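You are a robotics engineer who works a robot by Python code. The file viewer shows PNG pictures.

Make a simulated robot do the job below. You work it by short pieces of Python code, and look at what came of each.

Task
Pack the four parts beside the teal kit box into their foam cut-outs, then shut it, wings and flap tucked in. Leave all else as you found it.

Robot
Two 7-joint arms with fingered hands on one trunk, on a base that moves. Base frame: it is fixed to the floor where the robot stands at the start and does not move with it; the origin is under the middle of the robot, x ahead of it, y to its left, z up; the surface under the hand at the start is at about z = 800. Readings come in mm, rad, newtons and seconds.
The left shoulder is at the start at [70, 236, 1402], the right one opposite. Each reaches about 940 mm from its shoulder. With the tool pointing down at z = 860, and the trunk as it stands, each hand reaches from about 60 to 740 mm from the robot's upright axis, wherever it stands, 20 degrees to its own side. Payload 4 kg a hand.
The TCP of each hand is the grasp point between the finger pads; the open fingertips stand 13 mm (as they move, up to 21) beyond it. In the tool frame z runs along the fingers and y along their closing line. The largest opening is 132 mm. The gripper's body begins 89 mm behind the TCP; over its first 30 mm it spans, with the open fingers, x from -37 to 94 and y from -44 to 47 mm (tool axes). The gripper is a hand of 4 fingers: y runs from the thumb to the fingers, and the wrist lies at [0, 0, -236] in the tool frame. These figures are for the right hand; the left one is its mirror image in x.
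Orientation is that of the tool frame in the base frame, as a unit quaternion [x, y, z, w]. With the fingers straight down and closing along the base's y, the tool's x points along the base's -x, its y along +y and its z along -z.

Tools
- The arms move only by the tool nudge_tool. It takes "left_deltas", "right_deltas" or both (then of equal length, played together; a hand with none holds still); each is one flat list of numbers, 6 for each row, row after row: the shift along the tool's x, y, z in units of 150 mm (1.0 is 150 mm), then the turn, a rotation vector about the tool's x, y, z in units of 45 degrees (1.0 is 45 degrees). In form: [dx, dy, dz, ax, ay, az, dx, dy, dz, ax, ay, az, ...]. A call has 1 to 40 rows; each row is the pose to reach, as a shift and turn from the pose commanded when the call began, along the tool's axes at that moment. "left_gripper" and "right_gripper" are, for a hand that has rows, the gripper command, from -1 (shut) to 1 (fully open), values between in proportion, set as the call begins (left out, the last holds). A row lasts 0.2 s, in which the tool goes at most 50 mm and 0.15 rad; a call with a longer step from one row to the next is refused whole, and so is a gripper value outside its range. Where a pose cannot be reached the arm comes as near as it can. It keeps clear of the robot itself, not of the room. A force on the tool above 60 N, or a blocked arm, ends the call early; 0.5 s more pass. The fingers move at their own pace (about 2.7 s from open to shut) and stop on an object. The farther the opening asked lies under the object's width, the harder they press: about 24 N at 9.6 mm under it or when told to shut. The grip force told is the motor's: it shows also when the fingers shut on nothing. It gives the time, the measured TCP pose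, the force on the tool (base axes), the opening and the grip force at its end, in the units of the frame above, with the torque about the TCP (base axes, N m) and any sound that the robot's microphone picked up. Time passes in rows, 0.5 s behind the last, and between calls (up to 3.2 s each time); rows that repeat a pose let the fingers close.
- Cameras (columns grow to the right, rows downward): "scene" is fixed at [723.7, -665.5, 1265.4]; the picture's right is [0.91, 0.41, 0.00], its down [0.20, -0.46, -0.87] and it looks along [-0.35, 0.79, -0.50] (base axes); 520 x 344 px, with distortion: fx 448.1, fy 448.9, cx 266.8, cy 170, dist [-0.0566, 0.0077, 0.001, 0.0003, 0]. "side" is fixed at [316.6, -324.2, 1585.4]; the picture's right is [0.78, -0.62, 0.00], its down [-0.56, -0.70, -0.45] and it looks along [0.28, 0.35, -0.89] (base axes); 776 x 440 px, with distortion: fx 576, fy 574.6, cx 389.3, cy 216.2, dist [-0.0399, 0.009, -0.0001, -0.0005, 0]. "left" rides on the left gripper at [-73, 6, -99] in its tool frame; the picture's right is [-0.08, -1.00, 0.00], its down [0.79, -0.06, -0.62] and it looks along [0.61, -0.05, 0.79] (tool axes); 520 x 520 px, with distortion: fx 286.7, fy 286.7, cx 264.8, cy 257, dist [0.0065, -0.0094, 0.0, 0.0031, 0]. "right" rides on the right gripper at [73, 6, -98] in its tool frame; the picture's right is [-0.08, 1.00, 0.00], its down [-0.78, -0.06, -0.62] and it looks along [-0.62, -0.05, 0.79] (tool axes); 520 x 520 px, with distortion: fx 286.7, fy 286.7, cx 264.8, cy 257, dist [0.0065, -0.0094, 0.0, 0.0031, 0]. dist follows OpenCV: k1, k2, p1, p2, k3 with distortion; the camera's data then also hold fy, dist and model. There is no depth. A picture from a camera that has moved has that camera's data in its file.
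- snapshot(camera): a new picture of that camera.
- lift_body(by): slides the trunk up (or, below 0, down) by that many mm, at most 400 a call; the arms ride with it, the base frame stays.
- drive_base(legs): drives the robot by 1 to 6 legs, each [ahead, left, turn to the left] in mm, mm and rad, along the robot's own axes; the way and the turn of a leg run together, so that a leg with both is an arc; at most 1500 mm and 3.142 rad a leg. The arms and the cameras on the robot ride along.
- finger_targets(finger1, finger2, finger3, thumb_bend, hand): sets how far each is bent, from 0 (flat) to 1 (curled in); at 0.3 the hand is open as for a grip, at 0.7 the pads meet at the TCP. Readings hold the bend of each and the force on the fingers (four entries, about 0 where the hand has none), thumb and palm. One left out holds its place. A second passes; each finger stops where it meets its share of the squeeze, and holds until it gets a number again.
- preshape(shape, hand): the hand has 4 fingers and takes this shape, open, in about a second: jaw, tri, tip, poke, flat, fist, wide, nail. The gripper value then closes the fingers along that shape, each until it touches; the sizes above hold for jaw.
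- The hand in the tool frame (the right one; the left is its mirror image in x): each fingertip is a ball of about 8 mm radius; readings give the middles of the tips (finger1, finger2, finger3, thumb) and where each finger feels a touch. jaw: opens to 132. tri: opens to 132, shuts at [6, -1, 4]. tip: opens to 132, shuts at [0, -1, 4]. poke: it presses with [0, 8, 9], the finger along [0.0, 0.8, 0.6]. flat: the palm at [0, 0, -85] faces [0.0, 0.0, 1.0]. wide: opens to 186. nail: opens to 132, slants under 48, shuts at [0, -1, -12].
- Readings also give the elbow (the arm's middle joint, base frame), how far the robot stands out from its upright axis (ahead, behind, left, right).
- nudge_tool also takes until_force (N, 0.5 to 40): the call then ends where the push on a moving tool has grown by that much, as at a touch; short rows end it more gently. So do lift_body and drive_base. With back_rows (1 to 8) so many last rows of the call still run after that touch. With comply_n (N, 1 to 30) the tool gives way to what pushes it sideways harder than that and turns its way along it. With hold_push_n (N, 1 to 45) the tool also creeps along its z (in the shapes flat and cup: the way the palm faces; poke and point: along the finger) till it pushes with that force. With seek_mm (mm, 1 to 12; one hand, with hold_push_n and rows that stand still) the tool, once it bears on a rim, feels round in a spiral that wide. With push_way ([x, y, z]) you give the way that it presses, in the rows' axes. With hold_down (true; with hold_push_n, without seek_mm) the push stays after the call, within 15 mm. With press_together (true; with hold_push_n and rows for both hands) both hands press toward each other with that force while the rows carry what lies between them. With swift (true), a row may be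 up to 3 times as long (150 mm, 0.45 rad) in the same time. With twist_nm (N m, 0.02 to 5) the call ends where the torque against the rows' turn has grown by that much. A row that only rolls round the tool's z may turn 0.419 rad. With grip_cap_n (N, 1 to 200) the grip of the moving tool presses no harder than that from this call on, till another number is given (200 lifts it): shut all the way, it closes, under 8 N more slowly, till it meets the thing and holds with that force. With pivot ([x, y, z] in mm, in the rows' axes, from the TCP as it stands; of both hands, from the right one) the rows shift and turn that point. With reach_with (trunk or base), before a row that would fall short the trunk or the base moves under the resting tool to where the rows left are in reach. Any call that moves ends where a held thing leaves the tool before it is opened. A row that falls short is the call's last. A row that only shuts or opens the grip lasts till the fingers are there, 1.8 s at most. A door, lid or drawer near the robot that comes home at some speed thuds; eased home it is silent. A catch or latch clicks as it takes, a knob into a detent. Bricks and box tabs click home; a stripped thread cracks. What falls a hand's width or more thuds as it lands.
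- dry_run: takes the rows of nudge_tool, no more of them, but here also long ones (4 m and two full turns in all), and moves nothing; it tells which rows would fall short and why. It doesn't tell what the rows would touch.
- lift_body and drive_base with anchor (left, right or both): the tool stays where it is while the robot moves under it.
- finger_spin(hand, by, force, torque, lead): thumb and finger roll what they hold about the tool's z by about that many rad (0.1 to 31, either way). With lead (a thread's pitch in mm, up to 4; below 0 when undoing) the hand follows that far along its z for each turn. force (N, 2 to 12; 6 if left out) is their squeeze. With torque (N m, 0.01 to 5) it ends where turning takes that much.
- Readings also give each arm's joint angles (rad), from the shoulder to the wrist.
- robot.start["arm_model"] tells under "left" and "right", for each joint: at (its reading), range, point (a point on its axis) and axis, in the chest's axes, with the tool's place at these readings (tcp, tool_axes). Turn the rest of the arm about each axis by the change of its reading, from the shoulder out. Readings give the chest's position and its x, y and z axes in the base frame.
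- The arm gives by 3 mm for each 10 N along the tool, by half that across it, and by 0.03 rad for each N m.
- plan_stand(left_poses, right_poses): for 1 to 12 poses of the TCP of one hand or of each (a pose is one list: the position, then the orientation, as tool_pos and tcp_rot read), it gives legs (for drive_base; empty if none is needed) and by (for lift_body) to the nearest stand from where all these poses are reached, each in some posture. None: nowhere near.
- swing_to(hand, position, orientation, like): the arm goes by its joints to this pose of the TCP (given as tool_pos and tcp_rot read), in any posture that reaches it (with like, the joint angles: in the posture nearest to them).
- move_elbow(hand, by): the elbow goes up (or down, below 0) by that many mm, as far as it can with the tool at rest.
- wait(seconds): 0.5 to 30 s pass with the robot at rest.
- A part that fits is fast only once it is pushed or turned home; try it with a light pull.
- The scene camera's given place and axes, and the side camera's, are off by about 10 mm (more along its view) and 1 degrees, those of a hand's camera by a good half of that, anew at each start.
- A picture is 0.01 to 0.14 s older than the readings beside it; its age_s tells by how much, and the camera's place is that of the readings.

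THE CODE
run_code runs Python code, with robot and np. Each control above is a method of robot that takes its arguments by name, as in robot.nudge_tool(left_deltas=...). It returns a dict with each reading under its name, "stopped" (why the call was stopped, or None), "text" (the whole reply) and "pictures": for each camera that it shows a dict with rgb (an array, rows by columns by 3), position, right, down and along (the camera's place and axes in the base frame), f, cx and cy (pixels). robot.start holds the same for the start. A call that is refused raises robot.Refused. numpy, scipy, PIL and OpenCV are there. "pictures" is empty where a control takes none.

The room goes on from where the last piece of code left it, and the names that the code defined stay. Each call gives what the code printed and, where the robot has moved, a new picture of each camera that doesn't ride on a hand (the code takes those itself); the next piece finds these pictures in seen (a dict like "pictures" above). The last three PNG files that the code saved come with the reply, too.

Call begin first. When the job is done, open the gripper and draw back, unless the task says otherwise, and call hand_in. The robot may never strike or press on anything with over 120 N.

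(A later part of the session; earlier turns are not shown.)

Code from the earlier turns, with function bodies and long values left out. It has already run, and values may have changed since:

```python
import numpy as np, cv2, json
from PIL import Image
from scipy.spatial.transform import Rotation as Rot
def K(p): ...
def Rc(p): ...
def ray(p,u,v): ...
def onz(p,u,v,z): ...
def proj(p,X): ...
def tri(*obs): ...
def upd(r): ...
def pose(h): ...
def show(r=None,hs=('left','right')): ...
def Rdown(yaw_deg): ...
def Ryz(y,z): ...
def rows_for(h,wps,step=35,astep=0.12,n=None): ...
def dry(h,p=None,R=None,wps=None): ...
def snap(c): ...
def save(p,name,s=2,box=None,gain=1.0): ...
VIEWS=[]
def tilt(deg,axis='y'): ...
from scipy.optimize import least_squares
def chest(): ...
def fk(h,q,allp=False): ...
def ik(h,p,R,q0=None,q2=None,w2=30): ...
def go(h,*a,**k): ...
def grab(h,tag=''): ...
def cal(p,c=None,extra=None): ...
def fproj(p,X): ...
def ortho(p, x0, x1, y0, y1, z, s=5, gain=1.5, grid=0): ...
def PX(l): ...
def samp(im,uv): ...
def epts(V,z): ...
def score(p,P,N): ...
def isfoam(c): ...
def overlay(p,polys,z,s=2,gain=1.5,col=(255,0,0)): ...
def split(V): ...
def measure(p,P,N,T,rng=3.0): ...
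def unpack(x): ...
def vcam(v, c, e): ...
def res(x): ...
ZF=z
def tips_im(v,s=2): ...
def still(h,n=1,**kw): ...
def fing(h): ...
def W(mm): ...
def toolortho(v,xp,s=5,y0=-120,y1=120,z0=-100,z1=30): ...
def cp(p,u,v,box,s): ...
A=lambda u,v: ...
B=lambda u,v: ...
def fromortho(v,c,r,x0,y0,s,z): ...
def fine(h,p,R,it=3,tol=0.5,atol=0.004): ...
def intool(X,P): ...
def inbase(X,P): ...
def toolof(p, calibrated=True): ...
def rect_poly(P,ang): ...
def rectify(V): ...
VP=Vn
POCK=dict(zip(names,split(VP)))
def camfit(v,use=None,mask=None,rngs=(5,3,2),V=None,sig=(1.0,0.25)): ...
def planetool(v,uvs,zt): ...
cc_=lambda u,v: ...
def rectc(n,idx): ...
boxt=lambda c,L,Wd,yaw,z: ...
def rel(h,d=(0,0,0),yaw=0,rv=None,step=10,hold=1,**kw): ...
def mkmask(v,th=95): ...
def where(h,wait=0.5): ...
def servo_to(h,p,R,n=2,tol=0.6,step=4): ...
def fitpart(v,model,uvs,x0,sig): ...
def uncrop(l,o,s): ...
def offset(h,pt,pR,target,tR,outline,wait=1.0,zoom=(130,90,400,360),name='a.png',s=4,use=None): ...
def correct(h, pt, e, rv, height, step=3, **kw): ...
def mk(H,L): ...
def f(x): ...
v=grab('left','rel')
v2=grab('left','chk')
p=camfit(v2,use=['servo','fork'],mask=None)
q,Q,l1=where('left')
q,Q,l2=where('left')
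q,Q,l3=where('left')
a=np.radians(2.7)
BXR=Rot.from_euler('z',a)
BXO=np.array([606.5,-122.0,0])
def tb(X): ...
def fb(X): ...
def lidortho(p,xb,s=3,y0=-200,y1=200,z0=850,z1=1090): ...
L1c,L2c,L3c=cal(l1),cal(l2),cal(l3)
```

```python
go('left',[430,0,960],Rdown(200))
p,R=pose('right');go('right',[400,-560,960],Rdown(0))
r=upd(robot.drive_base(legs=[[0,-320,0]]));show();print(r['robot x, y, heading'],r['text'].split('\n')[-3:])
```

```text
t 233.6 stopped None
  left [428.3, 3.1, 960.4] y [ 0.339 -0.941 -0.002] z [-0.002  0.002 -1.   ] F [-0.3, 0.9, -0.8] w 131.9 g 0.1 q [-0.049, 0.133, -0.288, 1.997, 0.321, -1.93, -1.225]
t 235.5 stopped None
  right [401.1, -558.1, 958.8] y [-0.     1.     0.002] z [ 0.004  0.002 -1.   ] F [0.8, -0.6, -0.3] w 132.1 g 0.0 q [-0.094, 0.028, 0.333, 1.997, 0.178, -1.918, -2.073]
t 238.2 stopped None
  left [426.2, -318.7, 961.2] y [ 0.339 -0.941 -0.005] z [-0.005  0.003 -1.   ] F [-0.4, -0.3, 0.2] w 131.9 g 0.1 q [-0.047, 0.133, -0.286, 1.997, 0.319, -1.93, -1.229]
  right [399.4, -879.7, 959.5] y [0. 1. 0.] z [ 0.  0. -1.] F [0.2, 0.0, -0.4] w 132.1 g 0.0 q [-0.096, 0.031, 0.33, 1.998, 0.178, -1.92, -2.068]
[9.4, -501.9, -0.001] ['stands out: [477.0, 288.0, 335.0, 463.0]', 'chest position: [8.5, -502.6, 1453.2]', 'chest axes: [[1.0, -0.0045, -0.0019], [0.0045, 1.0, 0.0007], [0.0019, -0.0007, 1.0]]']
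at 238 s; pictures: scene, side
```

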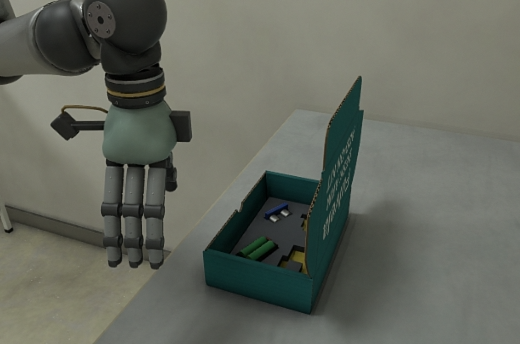

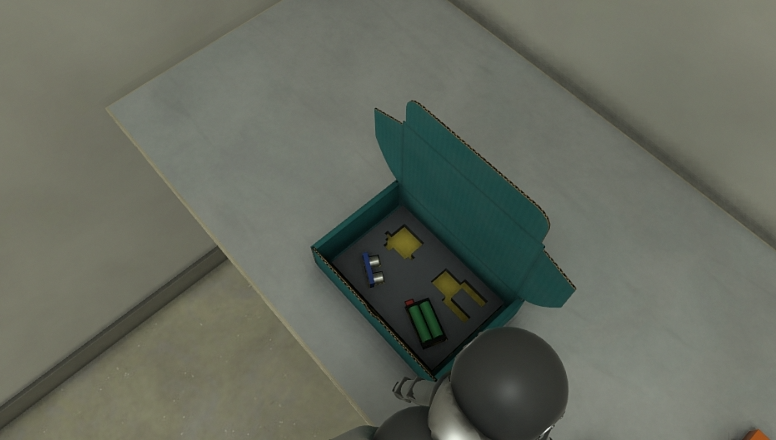

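```python
still('left',1,grip=W(100))
go('left',wps=[([470,-440,930],Rdown(200)),([540,-443,870],Rdown(200))]);q,Q,v1=where('left')
go('left',[540,-443,870],Rdown(285));q,Q,v2=where('left')
go('left',[540,-443,870],Rdown(375));q,Q,v3=where('left')
SV=[v for v in VIEWS if v['tag']=='servo'][1:]+[v1,v2,v3]
ims=[ortho(cal(v),505,590,-480,-405,820,6,grid=20,gain=2.0) for v in SV]+[np.zeros((510,450,3),np.uint8)]
Image.fromarray(np.vstack([np.hstack(ims[:3]),np.hstack(ims[3:])])).save('a.png')
```

```text
t 241.8 stopped None
  left [541.0, -441.2, 872.9] y [ 0.339 -0.941 -0.004] z [-0.001  0.004 -1.   ] F [0.2, -0.2, -0.7] w 100.4 g 0.0 q [0.284, -0.11, -0.387, 1.293, 0.248, -1.595, -1.066]
t 245.4 stopped None
  left [538.4, -444.5, 867.1] y [ 0.965  0.261 -0.001] z [ 0.001 -0.011 -1.   ] F [0.4, -0.1, 0.3] w 100.4 g 0.2 q [0.291, -0.141, -0.412, 1.257, 0.517, -1.573, 0.185]
t 249.0 stopped None
  left [540.1, -442.9, 869.3] y [-0.262  0.965  0.006] z [-0.001  0.006 -1.   ] F [0.1, 0.0, -0.1] w 100.4 g 0.1 q [0.307, -0.131, -0.431, 1.25, 0.511, -1.588, 1.778]
at 250 s; pictures: scene, side, a.png
```

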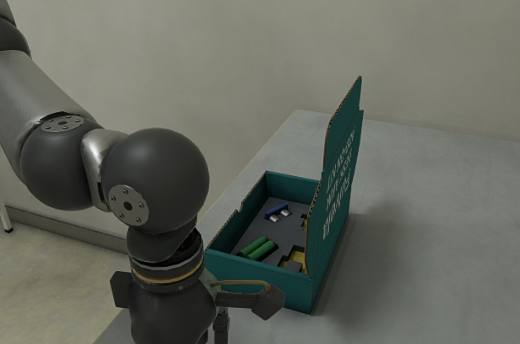

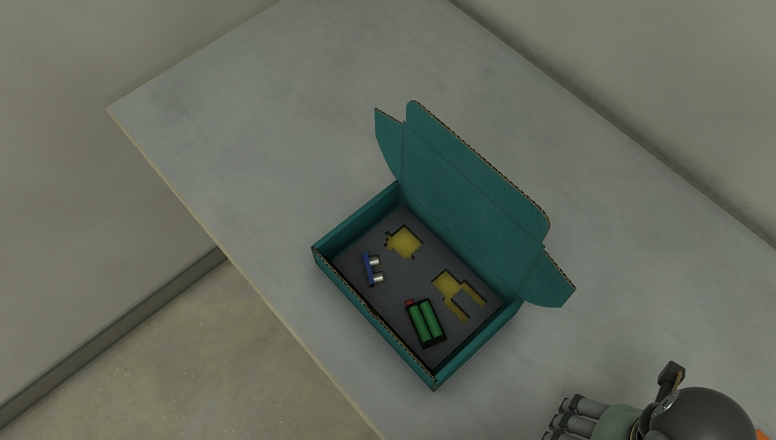

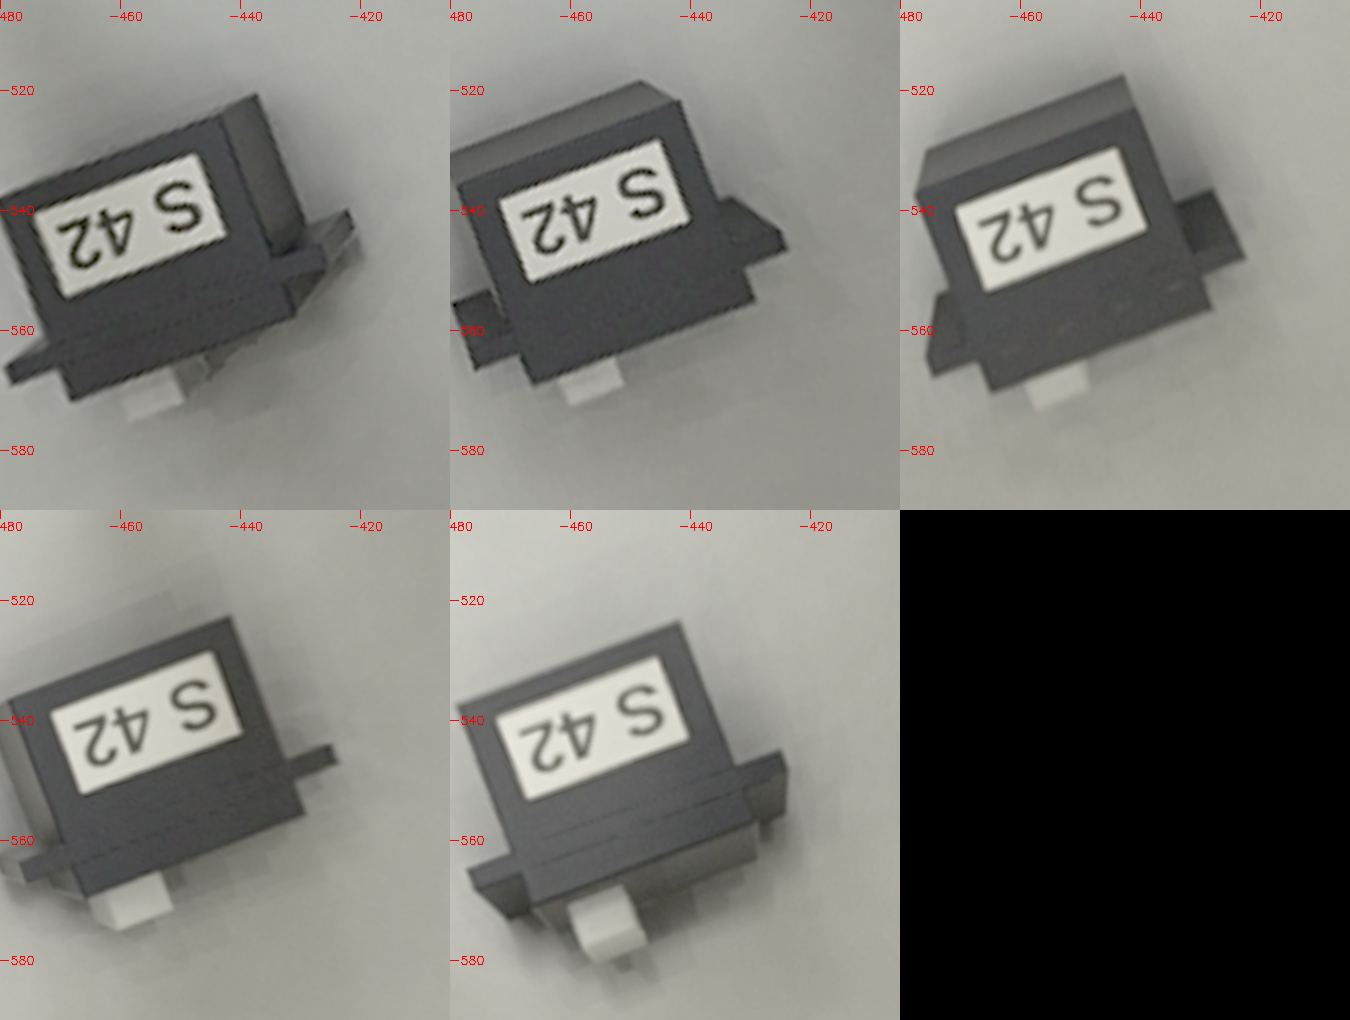

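```python
cs=[np.array([(956,208),(1118,147),(1148,231),(986,293),(916,191),(1136,107),(1214,310),(993,392)])-[900,0],
np.array([(51,712),(212,651),(243,734),(82,795),(9,699),(231,615),(306,815),(86,899)])-[0,510],
np.array([(496,717),(658,655),(689,738),(528,800),(457,705),(680,621),(754,821),(532,904)])-[450,510]]
SP=[]
for k in range(8):
    X,e=tri(*[fromortho(v,*cs[i][k],505,-480,6,820) for i,v in enumerate((v1,v2,v3))]);SP.append(X);print(X,e)
SP=np.array(SP);sc=SP[4:].mean(0);d=(SP[5]+SP[6]-SP[4]-SP[7])/2;sang=np.degrees(np.arctan2(d[1],d[0]))-90;print(sc,sang,np.linalg.norm(d),np.linalg.norm(SP[6]-SP[5]))
sR=Rdown(sang) # part frame: x away from the shaft, z down
smod=sR.inv().apply(SP-sc);print(smod)
upd(robot.preshape(shape='tip',hand='left'));still('left',1,grip=W(56),grip_cap_n=10);fing('left')
TILT=Rot.from_euler('y',10,degrees=True)
gR=sR*TILT;print(gR.apply([0,0,1]),(Rdown(182.7)*TILT).apply([0,0,1]))
```

```text
[ 539.3 -471.5  820.5] [0.9, 0.6, 0.8]
[ 529.1 -444.6  820.6] [0.9, 0.6, 0.7]
[ 542.9 -439.6  820.7] [0.8, 0.6, 0.7]
[ 553.2 -466.3  820.7] [0.7, 0.7, 0.7]
[ 536.9 -478.2  819.6] [0.9, 0.5, 0.8]
[ 522.8 -441.2  819.6] [0.6, 0.4, 0.6]
[ 556.4 -428.7  820. ] [1.0, 0.6, 0.8]
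[ 570.3 -465.5  820. ] [1.0, 0.5, 0.9]
[ 546.6 -453.4  819.8] 20.776935327367823 39.466568130507646 35.85205712368541
[[ 13.246 -14.333  -0.7  ]
 [ 13.24   14.436  -0.8  ]
 [ -1.436  14.215  -0.9  ]
 [ -1.595 -14.402  -0.9  ]
 [ 17.867 -19.746   0.2  ]
 [ 17.925  19.849   0.2  ]
 [-17.925  19.617  -0.2  ]
 [-17.867 -19.72   -0.2  ]]
left tip w 56.0 bend [0.05, 0.54, 0.05, 0.52] tips [[-22.8, 98.4, -8.3], [0.1, 34.8, 5.7], [22.8, 97.8, -8.2], [0.8, -39.0, 4.6]] ff [0.1, 0.0, 0.1, 0.0, 0.1, 0.0] g 0.0
[-0.162 -0.062 -0.985] [ 0.173  0.008 -0.985]
at 253 s; pictures: scene, side
```

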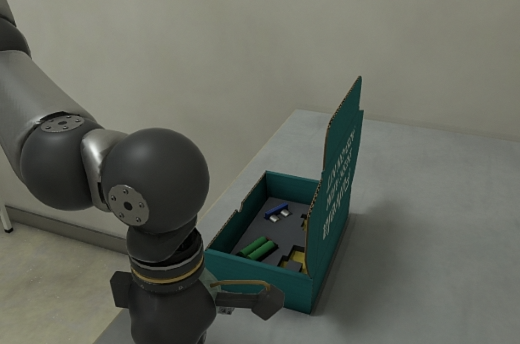

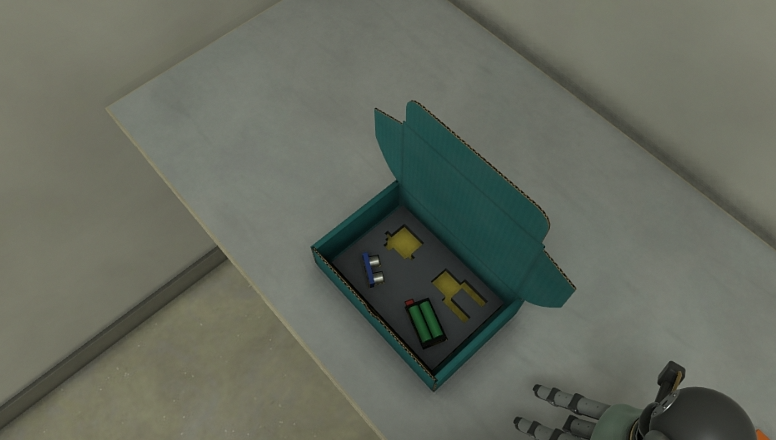

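```python
gp=sc+sR.apply([1.7,1.2,0]);gp[2]=818.8
go('left',gp+[0,0,30],gR)
v=servo_to('left',gp+[0,0,22],gR,1)
Image.fromarray(overlay(cal(v),[SP[:4],SP[4:]],0,3)[350:1100,380:1150]).save('a.png')
```

```text
t 254.6 stopped None
  left [545.0, -453.8, 850.0] y [-0.361  0.932 -0.002] z [-0.16  -0.064 -0.985] F [0.0, -0.4, -0.7] w 55.7 g 0.2 q [0.408, -0.19, -0.169, 1.025, -0.133, -1.6, 2.316]
err [-1.45  1.13 -8.59] [-0.     0.002 -0.004]
err [ 0.88 -1.34 -0.41] [ 0.001  0.002 -0.002]
at 257 s; pictures: scene, side, a.png
```

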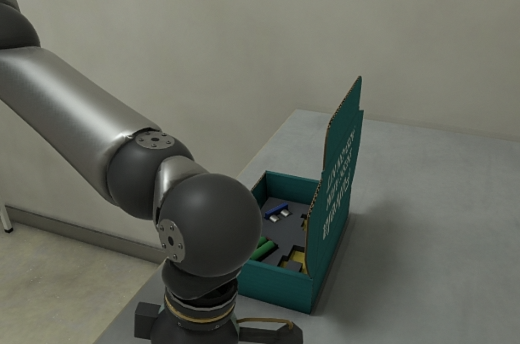

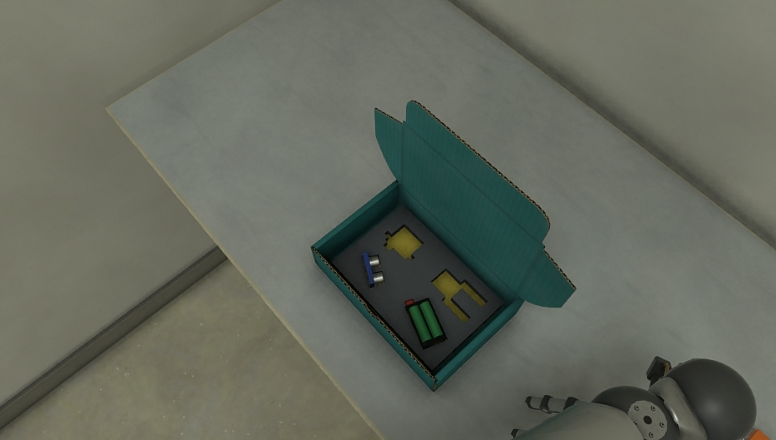

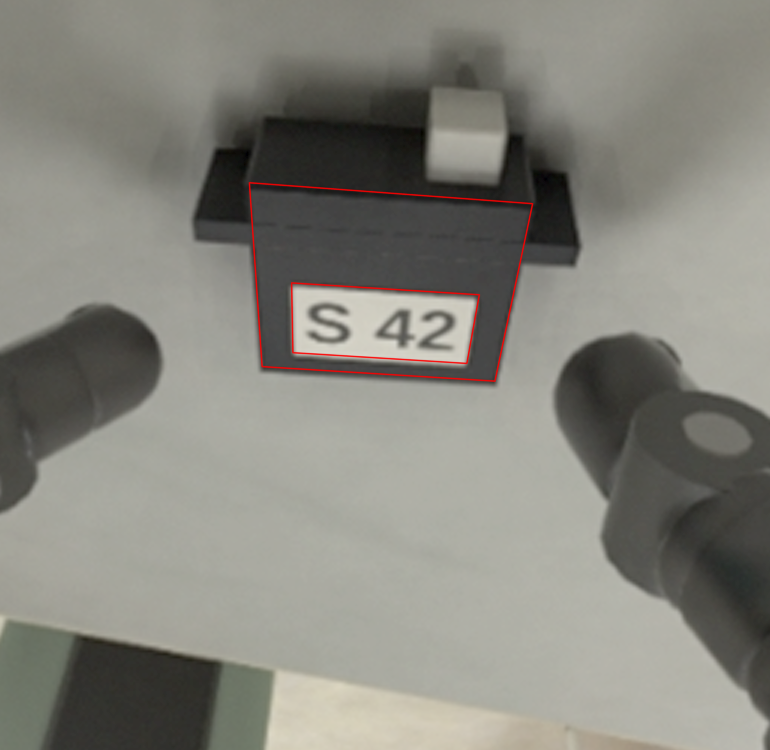

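```python
rel('left',[0.6,-1.2,-22.2],step=4,until_force=4)
q,Q,v0=where('left');print(gp-q)
Image.fromarray(overlay(cal(v0),[SP[:4],SP[4:]],0,3)[350:1100,380:1150]).save('a.png')
```

```text
[ 0.083  0.991 -0.302]
at 259 s; pictures: scene, side, a.png
```

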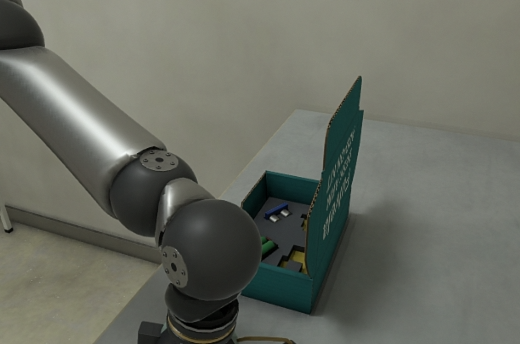

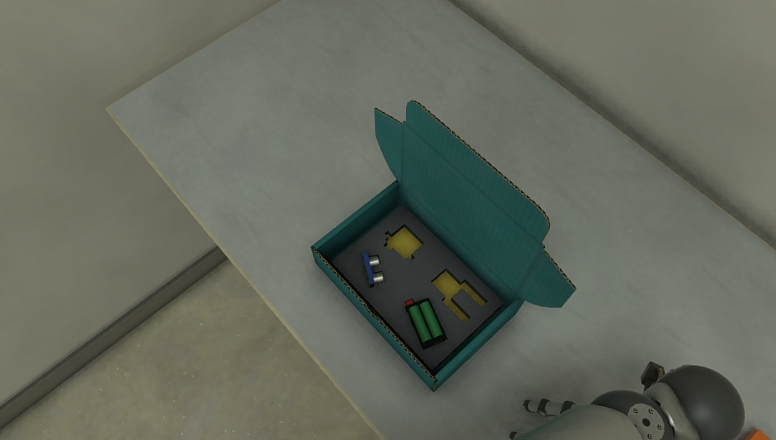

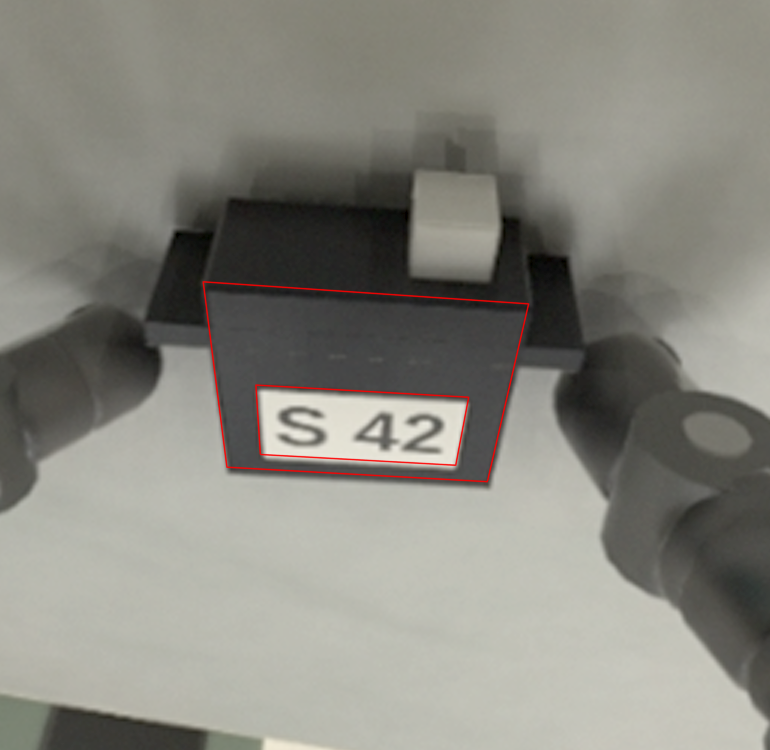

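```python
still('left',1,grip=W(45));still('left',4,grip=-1,grip_cap_n=10);still('left',3);fing('left')
q,Q,g0=where('left');print(q)
rel('left',[0,0,40],step=5);fing('left')
q,Q,g1=where('left')
save(np.hstack([v['rgb'][150:300,160:340] for v in(v0,g0,g1)]),'a.png',2.8,gain=1.6)
save(g1,'b.png',7,(165,160,335,290),gain=1.8)
```

```text
left tip w 35.0 bend [0.24, 0.59, 0.24, 0.6] tips [[-23.1, 79.8, 3.0], [0.4, 25.1, 5.0], [22.7, 80.2, 3.0], [0.0, -27.2, 4.1]] ff [0.1, 9.3, 0.0, 0.0, 9.5, 0.0] g 9.7
[ 544.5   -453.813  819.05 ]
left tip w 35.0 bend [0.24, 0.59, 0.24, 0.6] tips [[-23.1, 79.8, 3.0], [0.4, 25.1, 5.0], [22.7, 80.2, 3.0], [0.0, -27.2, 4.1]] ff [0.0, 9.3, 0.0, 0.0, 9.3, 0.0] g 10.1
at 266 s; pictures: scene, side, a.png, b.png
```

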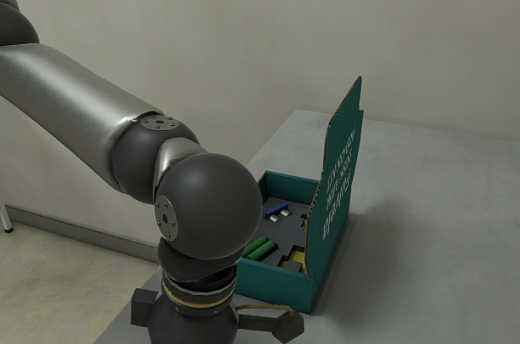

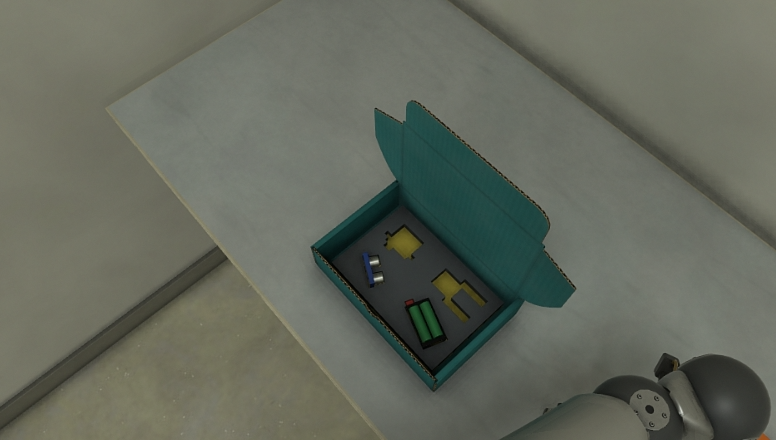

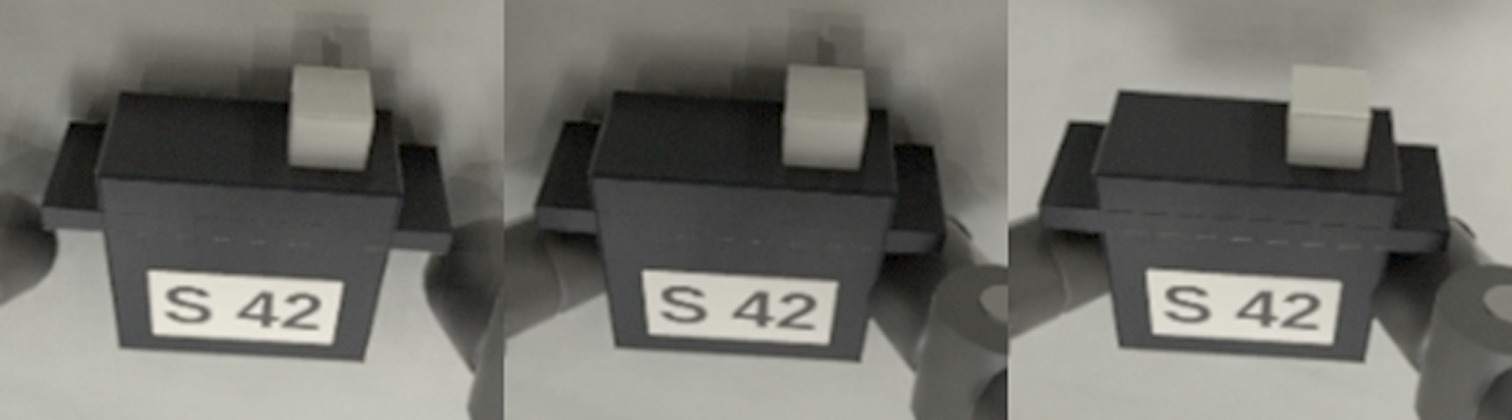

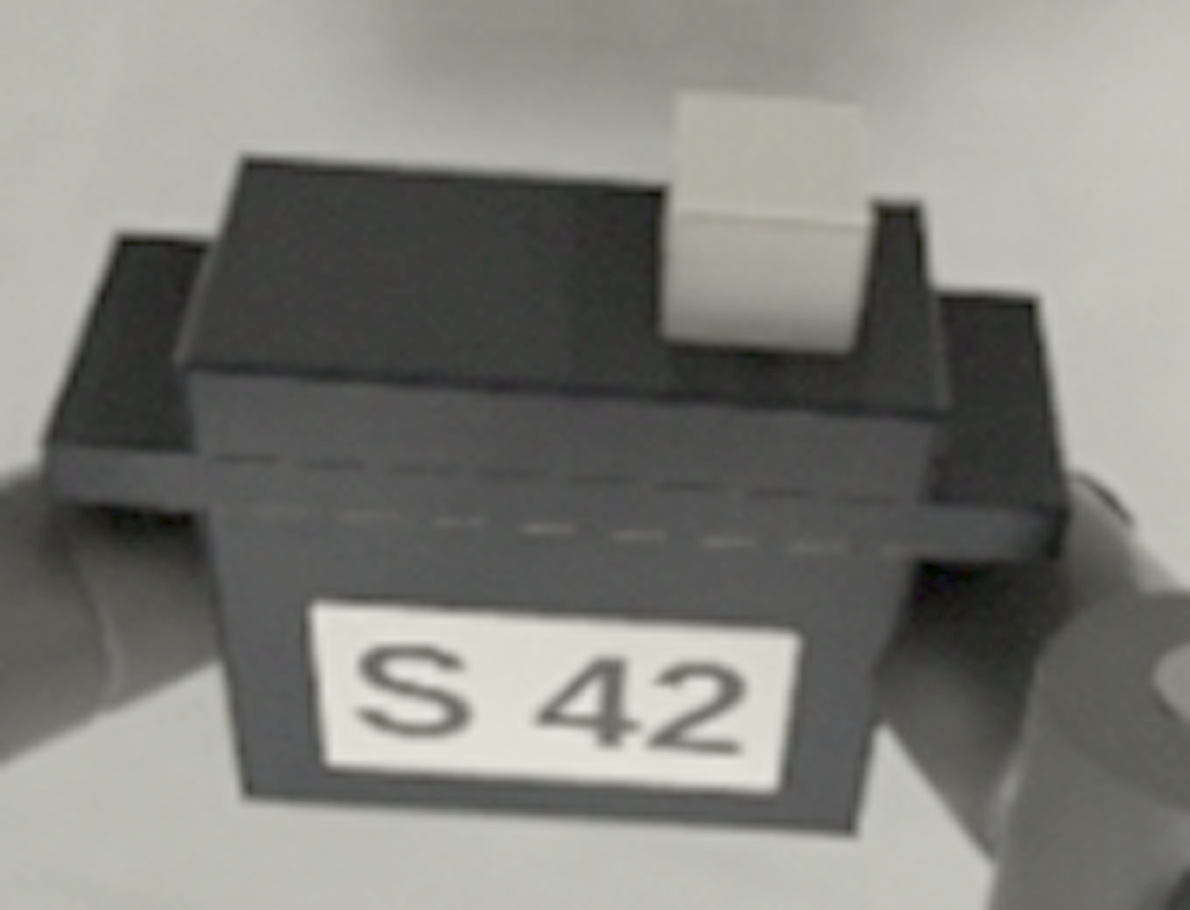

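```python
uvs=uncrop([(241,155),(921,203),(177,364),(951,415),(244,798),(858,837),(116,233),(1039,297),(40,445),(1069,512)],(165,160),7)
p=cal(g1);P=toolof(p)
def mk(H,ex,ew,Lx=17.7,Ly=19.65): return np.array([[-Lx,Ly,0],[-Lx,-Ly,0],[-Lx,Ly,-H],[-Lx,-Ly,-H],[Lx,Ly,-H],[Lx,-Ly,-H],[ex,ew,0],[ex,-ew,0],[ex,ew,-H],[ex,-ew,-H]])
R0p=TILT.inv();t0=intool(np.r_[sc[:2],801],(q-[0,0,40],Q));print(t0)
x0=np.r_[t0,0,0,0,18.5,-13.3,27.6];sg=np.array([3,3,1.5,1,0.5,3,2,1,1])
def f(x):
    X=inbase((R0p*Rot.from_rotvec(np.radians(x[3:6]))).apply(mk(*x[6:]))+x[:3],P)
    return np.r_[((fproj(p,X)-uvs)/0.4).ravel(),(x-x0)/sg]
s=least_squares(f,x0);print(s.x,s.fun.round(1))
pt=s.x[:3];pR=R0p*Rot.from_rotvec(np.radians(s.x[3:6]));M_=mk(*s.x[6:])
OUT=[M_[[0,1]+[7,6]],M_[[2,3,5,4]],np.array([[-17.7,19.65,0],[-17.7,-19.65,0],[17.7,-19.65,0],[17.7,19.65,0]])]
tR=Rdown(182.7);ptg=POCK['servo'][[0,4,10,11]].mean(0);Qs,Ms=rect_poly(POCK['servo'],92.7);ptg=np.array([(Qs[0,0]+Qs[10,0])/2,(Qs[0,1]+Qs[10,1])/2])@Ms;print(ptg)
MASK=mkmask(g1,80);mm=np.zeros((520,520),np.uint8);mm[168:215,255:295]=1;MASK|=mm>0
Rp=tR*pR.inv();tgt=np.r_[ptg,824]-Rp.apply(pt);print(tgt,Rp.apply([0,0,1]))
still('left',3,grip=W(29));fing('left')
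go('left',wps=[([500,-440,930],gR),([470,-420,940],Rdown(290)*TILT),([440,-380,950],Rdown(200)*TILT),([440,-380,950],Rp)],step=25,astep=0.11)
fing('left');q,Q,g2=where('left')
save(np.hstack([v['rgb'][150:300,160:340] for v in(g1,g2)]),'a.png',4,gain=1.6)
```

```text
[-5.697 -0.852 18.   ]
[ -4.99    0.353  16.378   0.123   0.164  -0.093  18.797 -11.64   27.474] [-0.4 -0.3  1.4 -0.1  0.1  0.2 -1.7  0.3 -0.2  0.7 -0.8 -0.6  0.2  0.1 -0.3 -0.   0.6 -0.1  1.1 -0.2  0.2  0.4 -1.1  0.1  0.3 -0.   0.1  1.7 -0.1]
[556.937 -67.024]
[559.036 -66.539 840.989] [ 0.171  0.006 -0.985]
left tip w 35.0 bend [0.24, 0.59, 0.24, 0.6] tips [[-23.1, 79.8, 3.0], [0.4, 25.1, 5.0], [22.7, 80.2, 3.0], [0.0, -27.2, 4.1]] ff [0.1, 9.2, 0.0, 0.0, 9.3, 0.0] g 10.0
t 268.7 stopped None
  left [533.2, -451.0, 875.6] y [-0.352  0.936  0.002] z [-0.165 -0.06  -0.984] F [0.2, -0.7, -1.3] w 35.0 g 9.4 q [0.414, -0.195, -0.035, 1.08, -0.747, -1.693, 2.81]
  !! left hand out of reach, approached as far as the arm can: row 2 (row 2: the arm would meet the robot's body; short by 22.0 mm and 0.0 rad)
left tip w 35.0 bend [0.24, 0.59, 0.24, 0.6] tips [[-23.1, 79.8, 3.0], [0.4, 25.1, 5.0], [22.7, 80.2, 3.0], [0.0, -27.2, 4.1]] ff [0.0, 9.3, 0.0, 0.1, 9.3, 0.0] g 9.4
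at 269 s; pictures: scene, side, a.png
```

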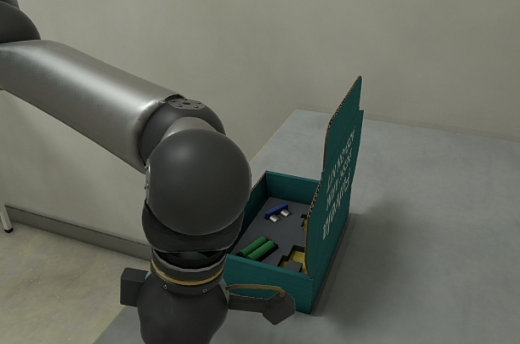

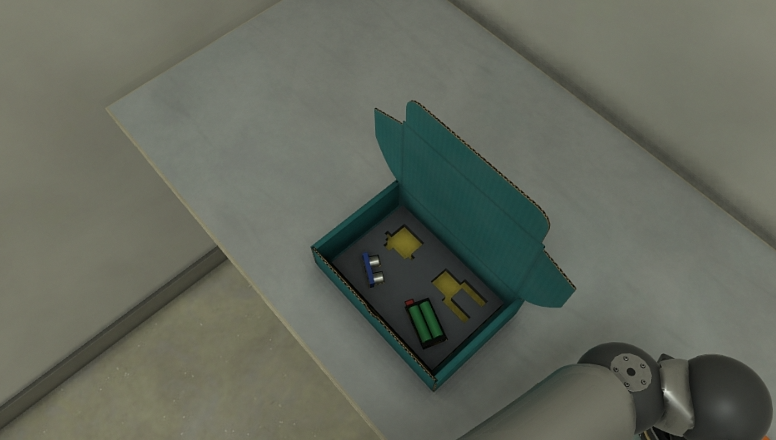

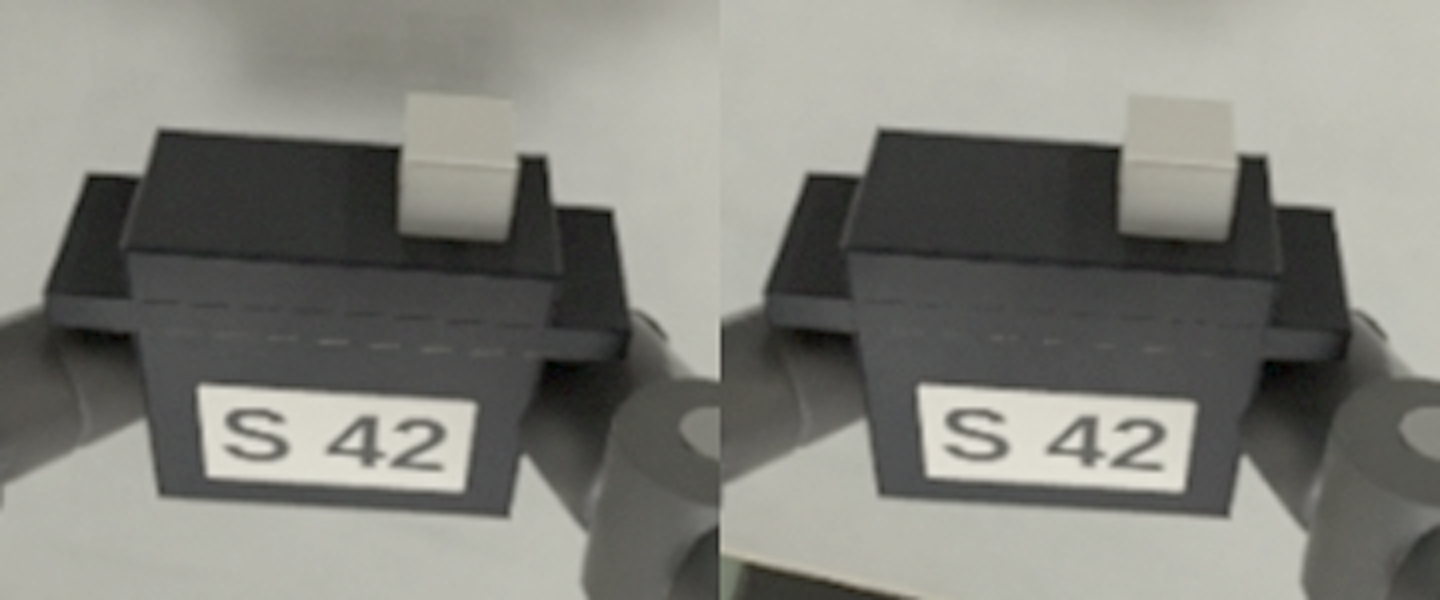

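```python
go('left',wps=[([535,-430,880],Rdown(300)*TILT),([530,-410,900],Rdown(220)*TILT)],step=25,astep=0.11)
go('left',wps=[([500,-390,930],Rp),([460,-330,950],Rp)],step=25,astep=0.11)
fing('left')
```

```text
t 274.8 stopped None
  left [528.7, -408.6, 902.4] y [ 0.642 -0.767  0.001] z [ 0.132  0.109 -0.985] F [0.0, -0.4, -0.2] w 35.0 g 9.9 q [0.333, -0.016, -0.272, 1.368, -1.25, -1.644, 0.644]
t 278.8 stopped None
  left [460.6, -330.6, 948.0] y [ 0.052 -0.999 -0.002] z [ 0.171  0.01  -0.985] F [0.7, 0.3, 0.0] w 34.9 g 10.0 q [-0.091, -0.056, -0.035, 1.963, -0.517, -1.721, -0.984]
left tip w 34.9 bend [0.24, 0.59, 0.24, 0.6] tips [[-23.1, 79.8, 3.0], [0.4, 25.1, 5.0], [22.7, 80.2, 3.0], [0.0, -27.2, 4.1]] ff [0.1, 9.2, 0.0, 0.1, 9.2, 0.0] g 10.0
at 279 s; pictures: scene, side
```

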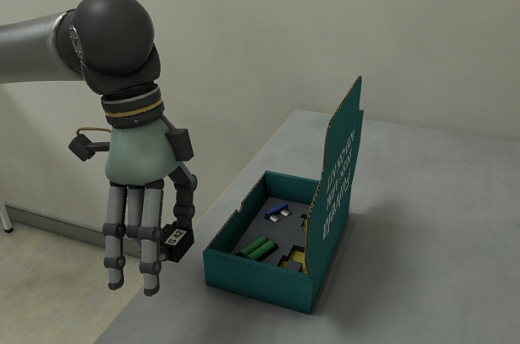

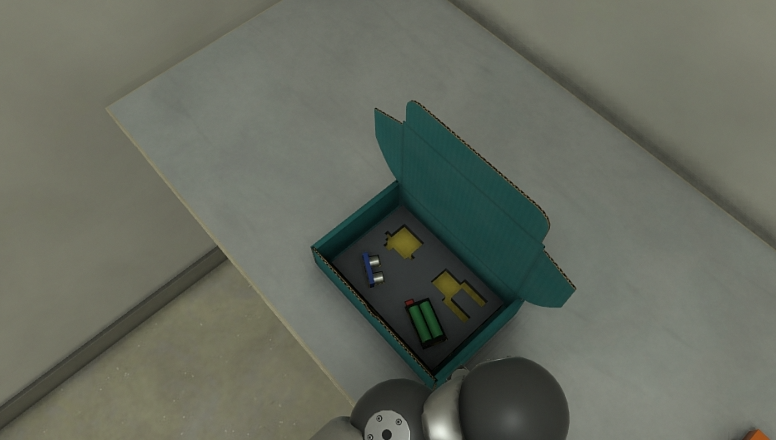

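```python
r=upd(robot.drive_base(legs=[[0,250,0]]));show();print(r['robot x, y, heading'])
go('left',[525,-72,905],Rp,step=20)
go('left',tgt+[0,-2,35],Rp,step=6,until_force=4)
e,rv=offset('left',pt,pR,ptg,tR,OUT,use=['servo','fork']);fing('left')
save(snap('scene'),'b.png',4,(195,20,400,320),gain=1.7)
```

```text
t 281.2 stopped None
  left [462.4, -77.4, 947.2] y [ 0.048 -0.999  0.   ] z [ 0.175  0.008 -0.985] F [-0.5, -0.6, -0.3] w 34.9 g 10.3 q [-0.093, -0.058, -0.031, 1.965, -0.518, -1.716, -0.99]
  right [400.5, -624.7, 959.8] y [ 0.     1.    -0.002] z [ 0.    -0.002 -1.   ] F [-0.3, -0.2, 0.0] w 132.1 g 0.0 q [-0.096, 0.031, 0.33, 1.997, 0.176, -1.92, -2.068]
[7.3, -247.9, -0.005]
t 283.1 stopped None
  left [525.7, -71.3, 903.8] y [ 0.048 -0.999  0.   ] z [ 0.175  0.008 -0.985] F [0.3, -0.1, -0.4] w 34.9 g 9.5 q [0.073, 0.014, -0.068, 1.674, -0.492, -1.571, -0.956]
t 285.5 stopped None
  left [558.3, -68.1, 876.4] y [ 0.046 -0.999  0.004] z [ 0.163  0.004 -0.987] F [-0.1, 0.0, 0.0] w 35.6 g 10.1 q [0.173, 0.047, -0.105, 1.484, -0.466, -1.473, -0.949]
camfit [-1.24 -0.25  1.01 -0.15  0.02  0.08] n 78 inl 75
need dx,dy [1.01 1.29] height 36.3 turn deg [ 0.11 -0.32 -0.05] read [558.4 -68.1 876.4] F [-0.4, -0.3, -1.1]
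left tip w 35.6 bend [0.26, 0.6, 0.26, 0.59] tips [[-23.4, 78.7, 2.4], [0.3, 24.6, 5.1], [22.1, 78.7, 2.6], [0.0, -27.2, 4.1]] ff [0.0, 9.5, 0.0, 0.1, 9.4, 0.1] g 9.6
at 287 s; pictures: scene, side, a.png, b.png
```

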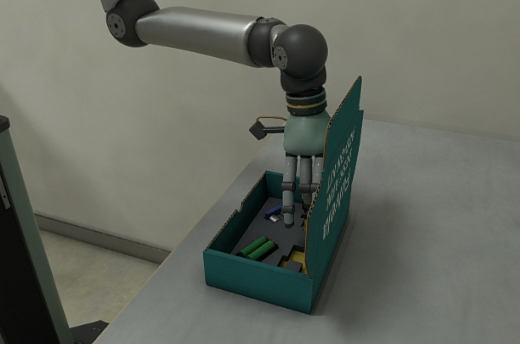

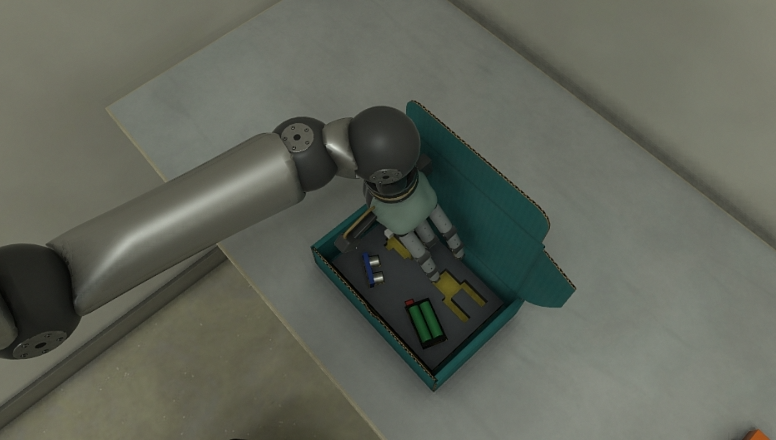

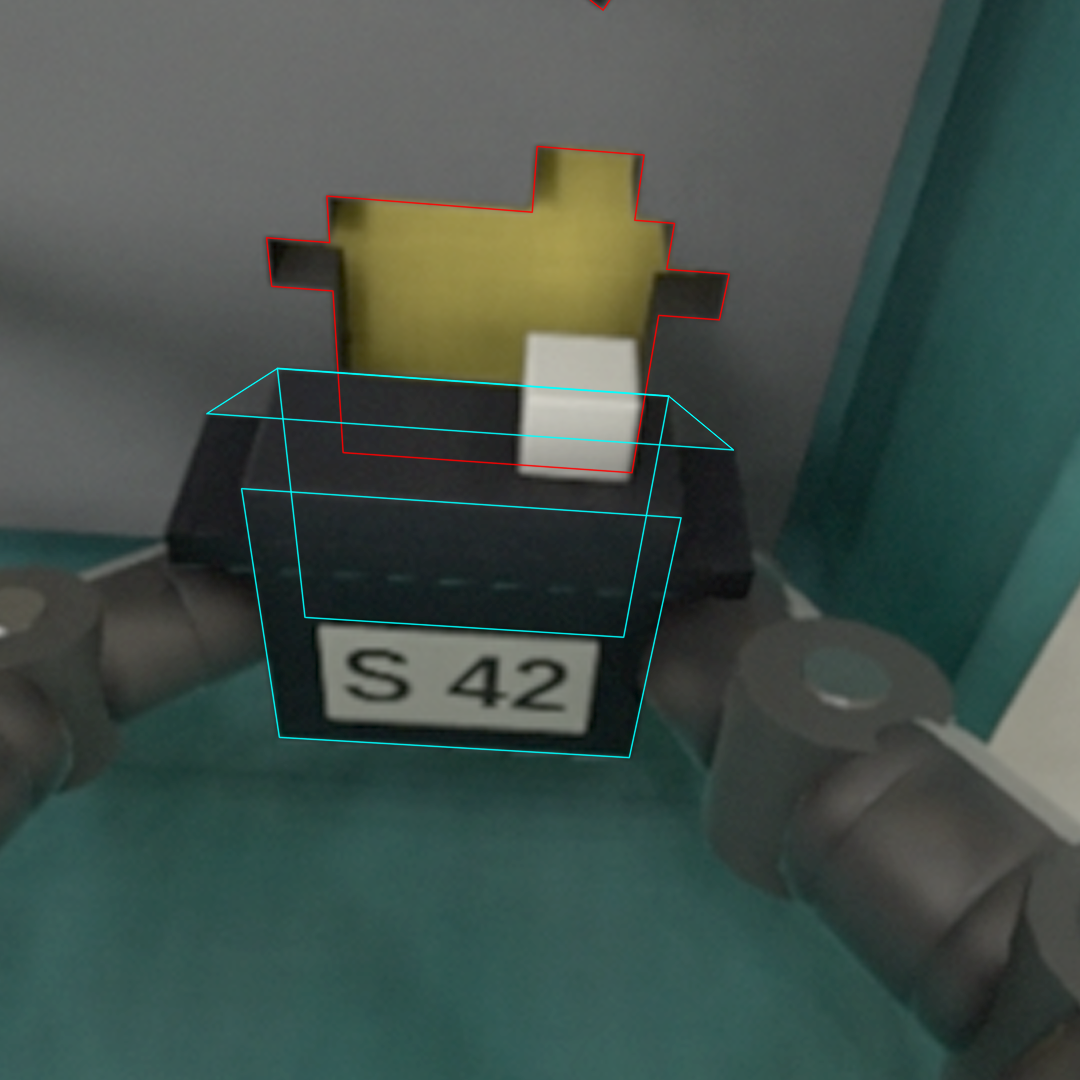

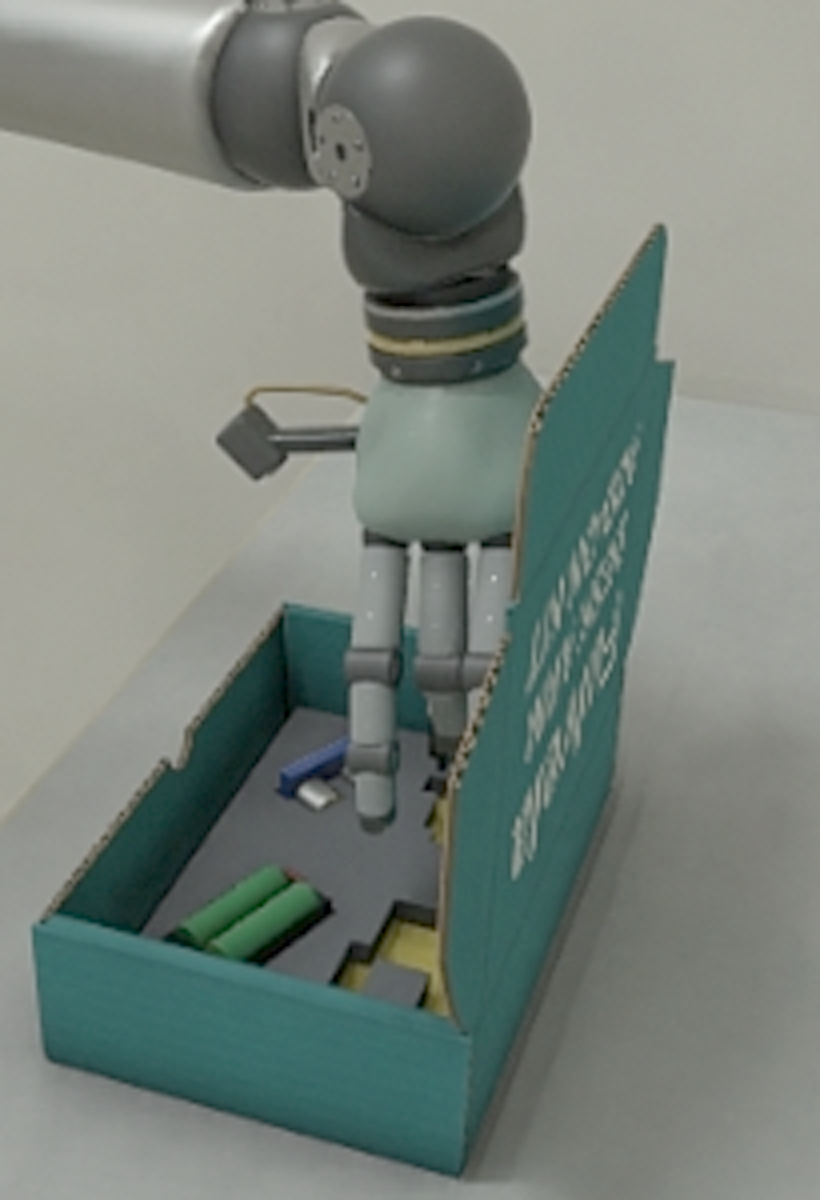

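```python
OUT=[M_[[2,3,5,4]],np.array([[-17.7,19.65,0],[-11.6,19.65,0],[-11.6,27.5,0],[-8.3,27.5,0],[-8.3,19.65,0],[17.7,19.65,0],[17.7,-19.65,0],[-8.3,-19.65,0],[-8.3,-27.5,0],[-11.6,-27.5,0],[-11.6,-19.65,0],[-17.7,-19.65,0]])]
correct('left',pt,e,rv,12,step=4,until_force=3)
e,rv=offset('left',pt,pR,ptg,tR,OUT,use=['servo','fork'])
correct('left',pt,e,rv,4,step=2,until_force=3)
e,rv=offset('left',pt,pR,ptg,tR,OUT,use=['servo','fork']);fing('left')
```

```text
camfit [ 0.39 -0.34  0.7   0.07  0.06 -0.21] n 45 inl 41
need dx,dy [-0.4   1.05] height 12.2 turn deg [-0.15  0.08  0.51] read [558.2 -68.3 853.2] F [-0.2, -0.3, -0.3]
camfit [ 0.42 -0.58  0.75 -0.05  0.01 -0.04] n 32 inl 29
need dx,dy [-0.51 -0.18] height 3.3 turn deg [ 0.35  0.23 -0.07] read [558.7 -67.  843.6] F [-1.5, 1.2, -1.1]
left tip w 35.6 bend [0.26, 0.6, 0.26, 0.59] tips [[-23.4, 78.7, 2.4], [0.3, 24.6, 5.1], [22.1, 78.7, 2.6], [0.0, -27.2, 4.1]] ff [0.0, 9.6, 0.0, 0.1, 9.5, 0.1] g 9.5
at 292 s; pictures: scene, side, a.png
```

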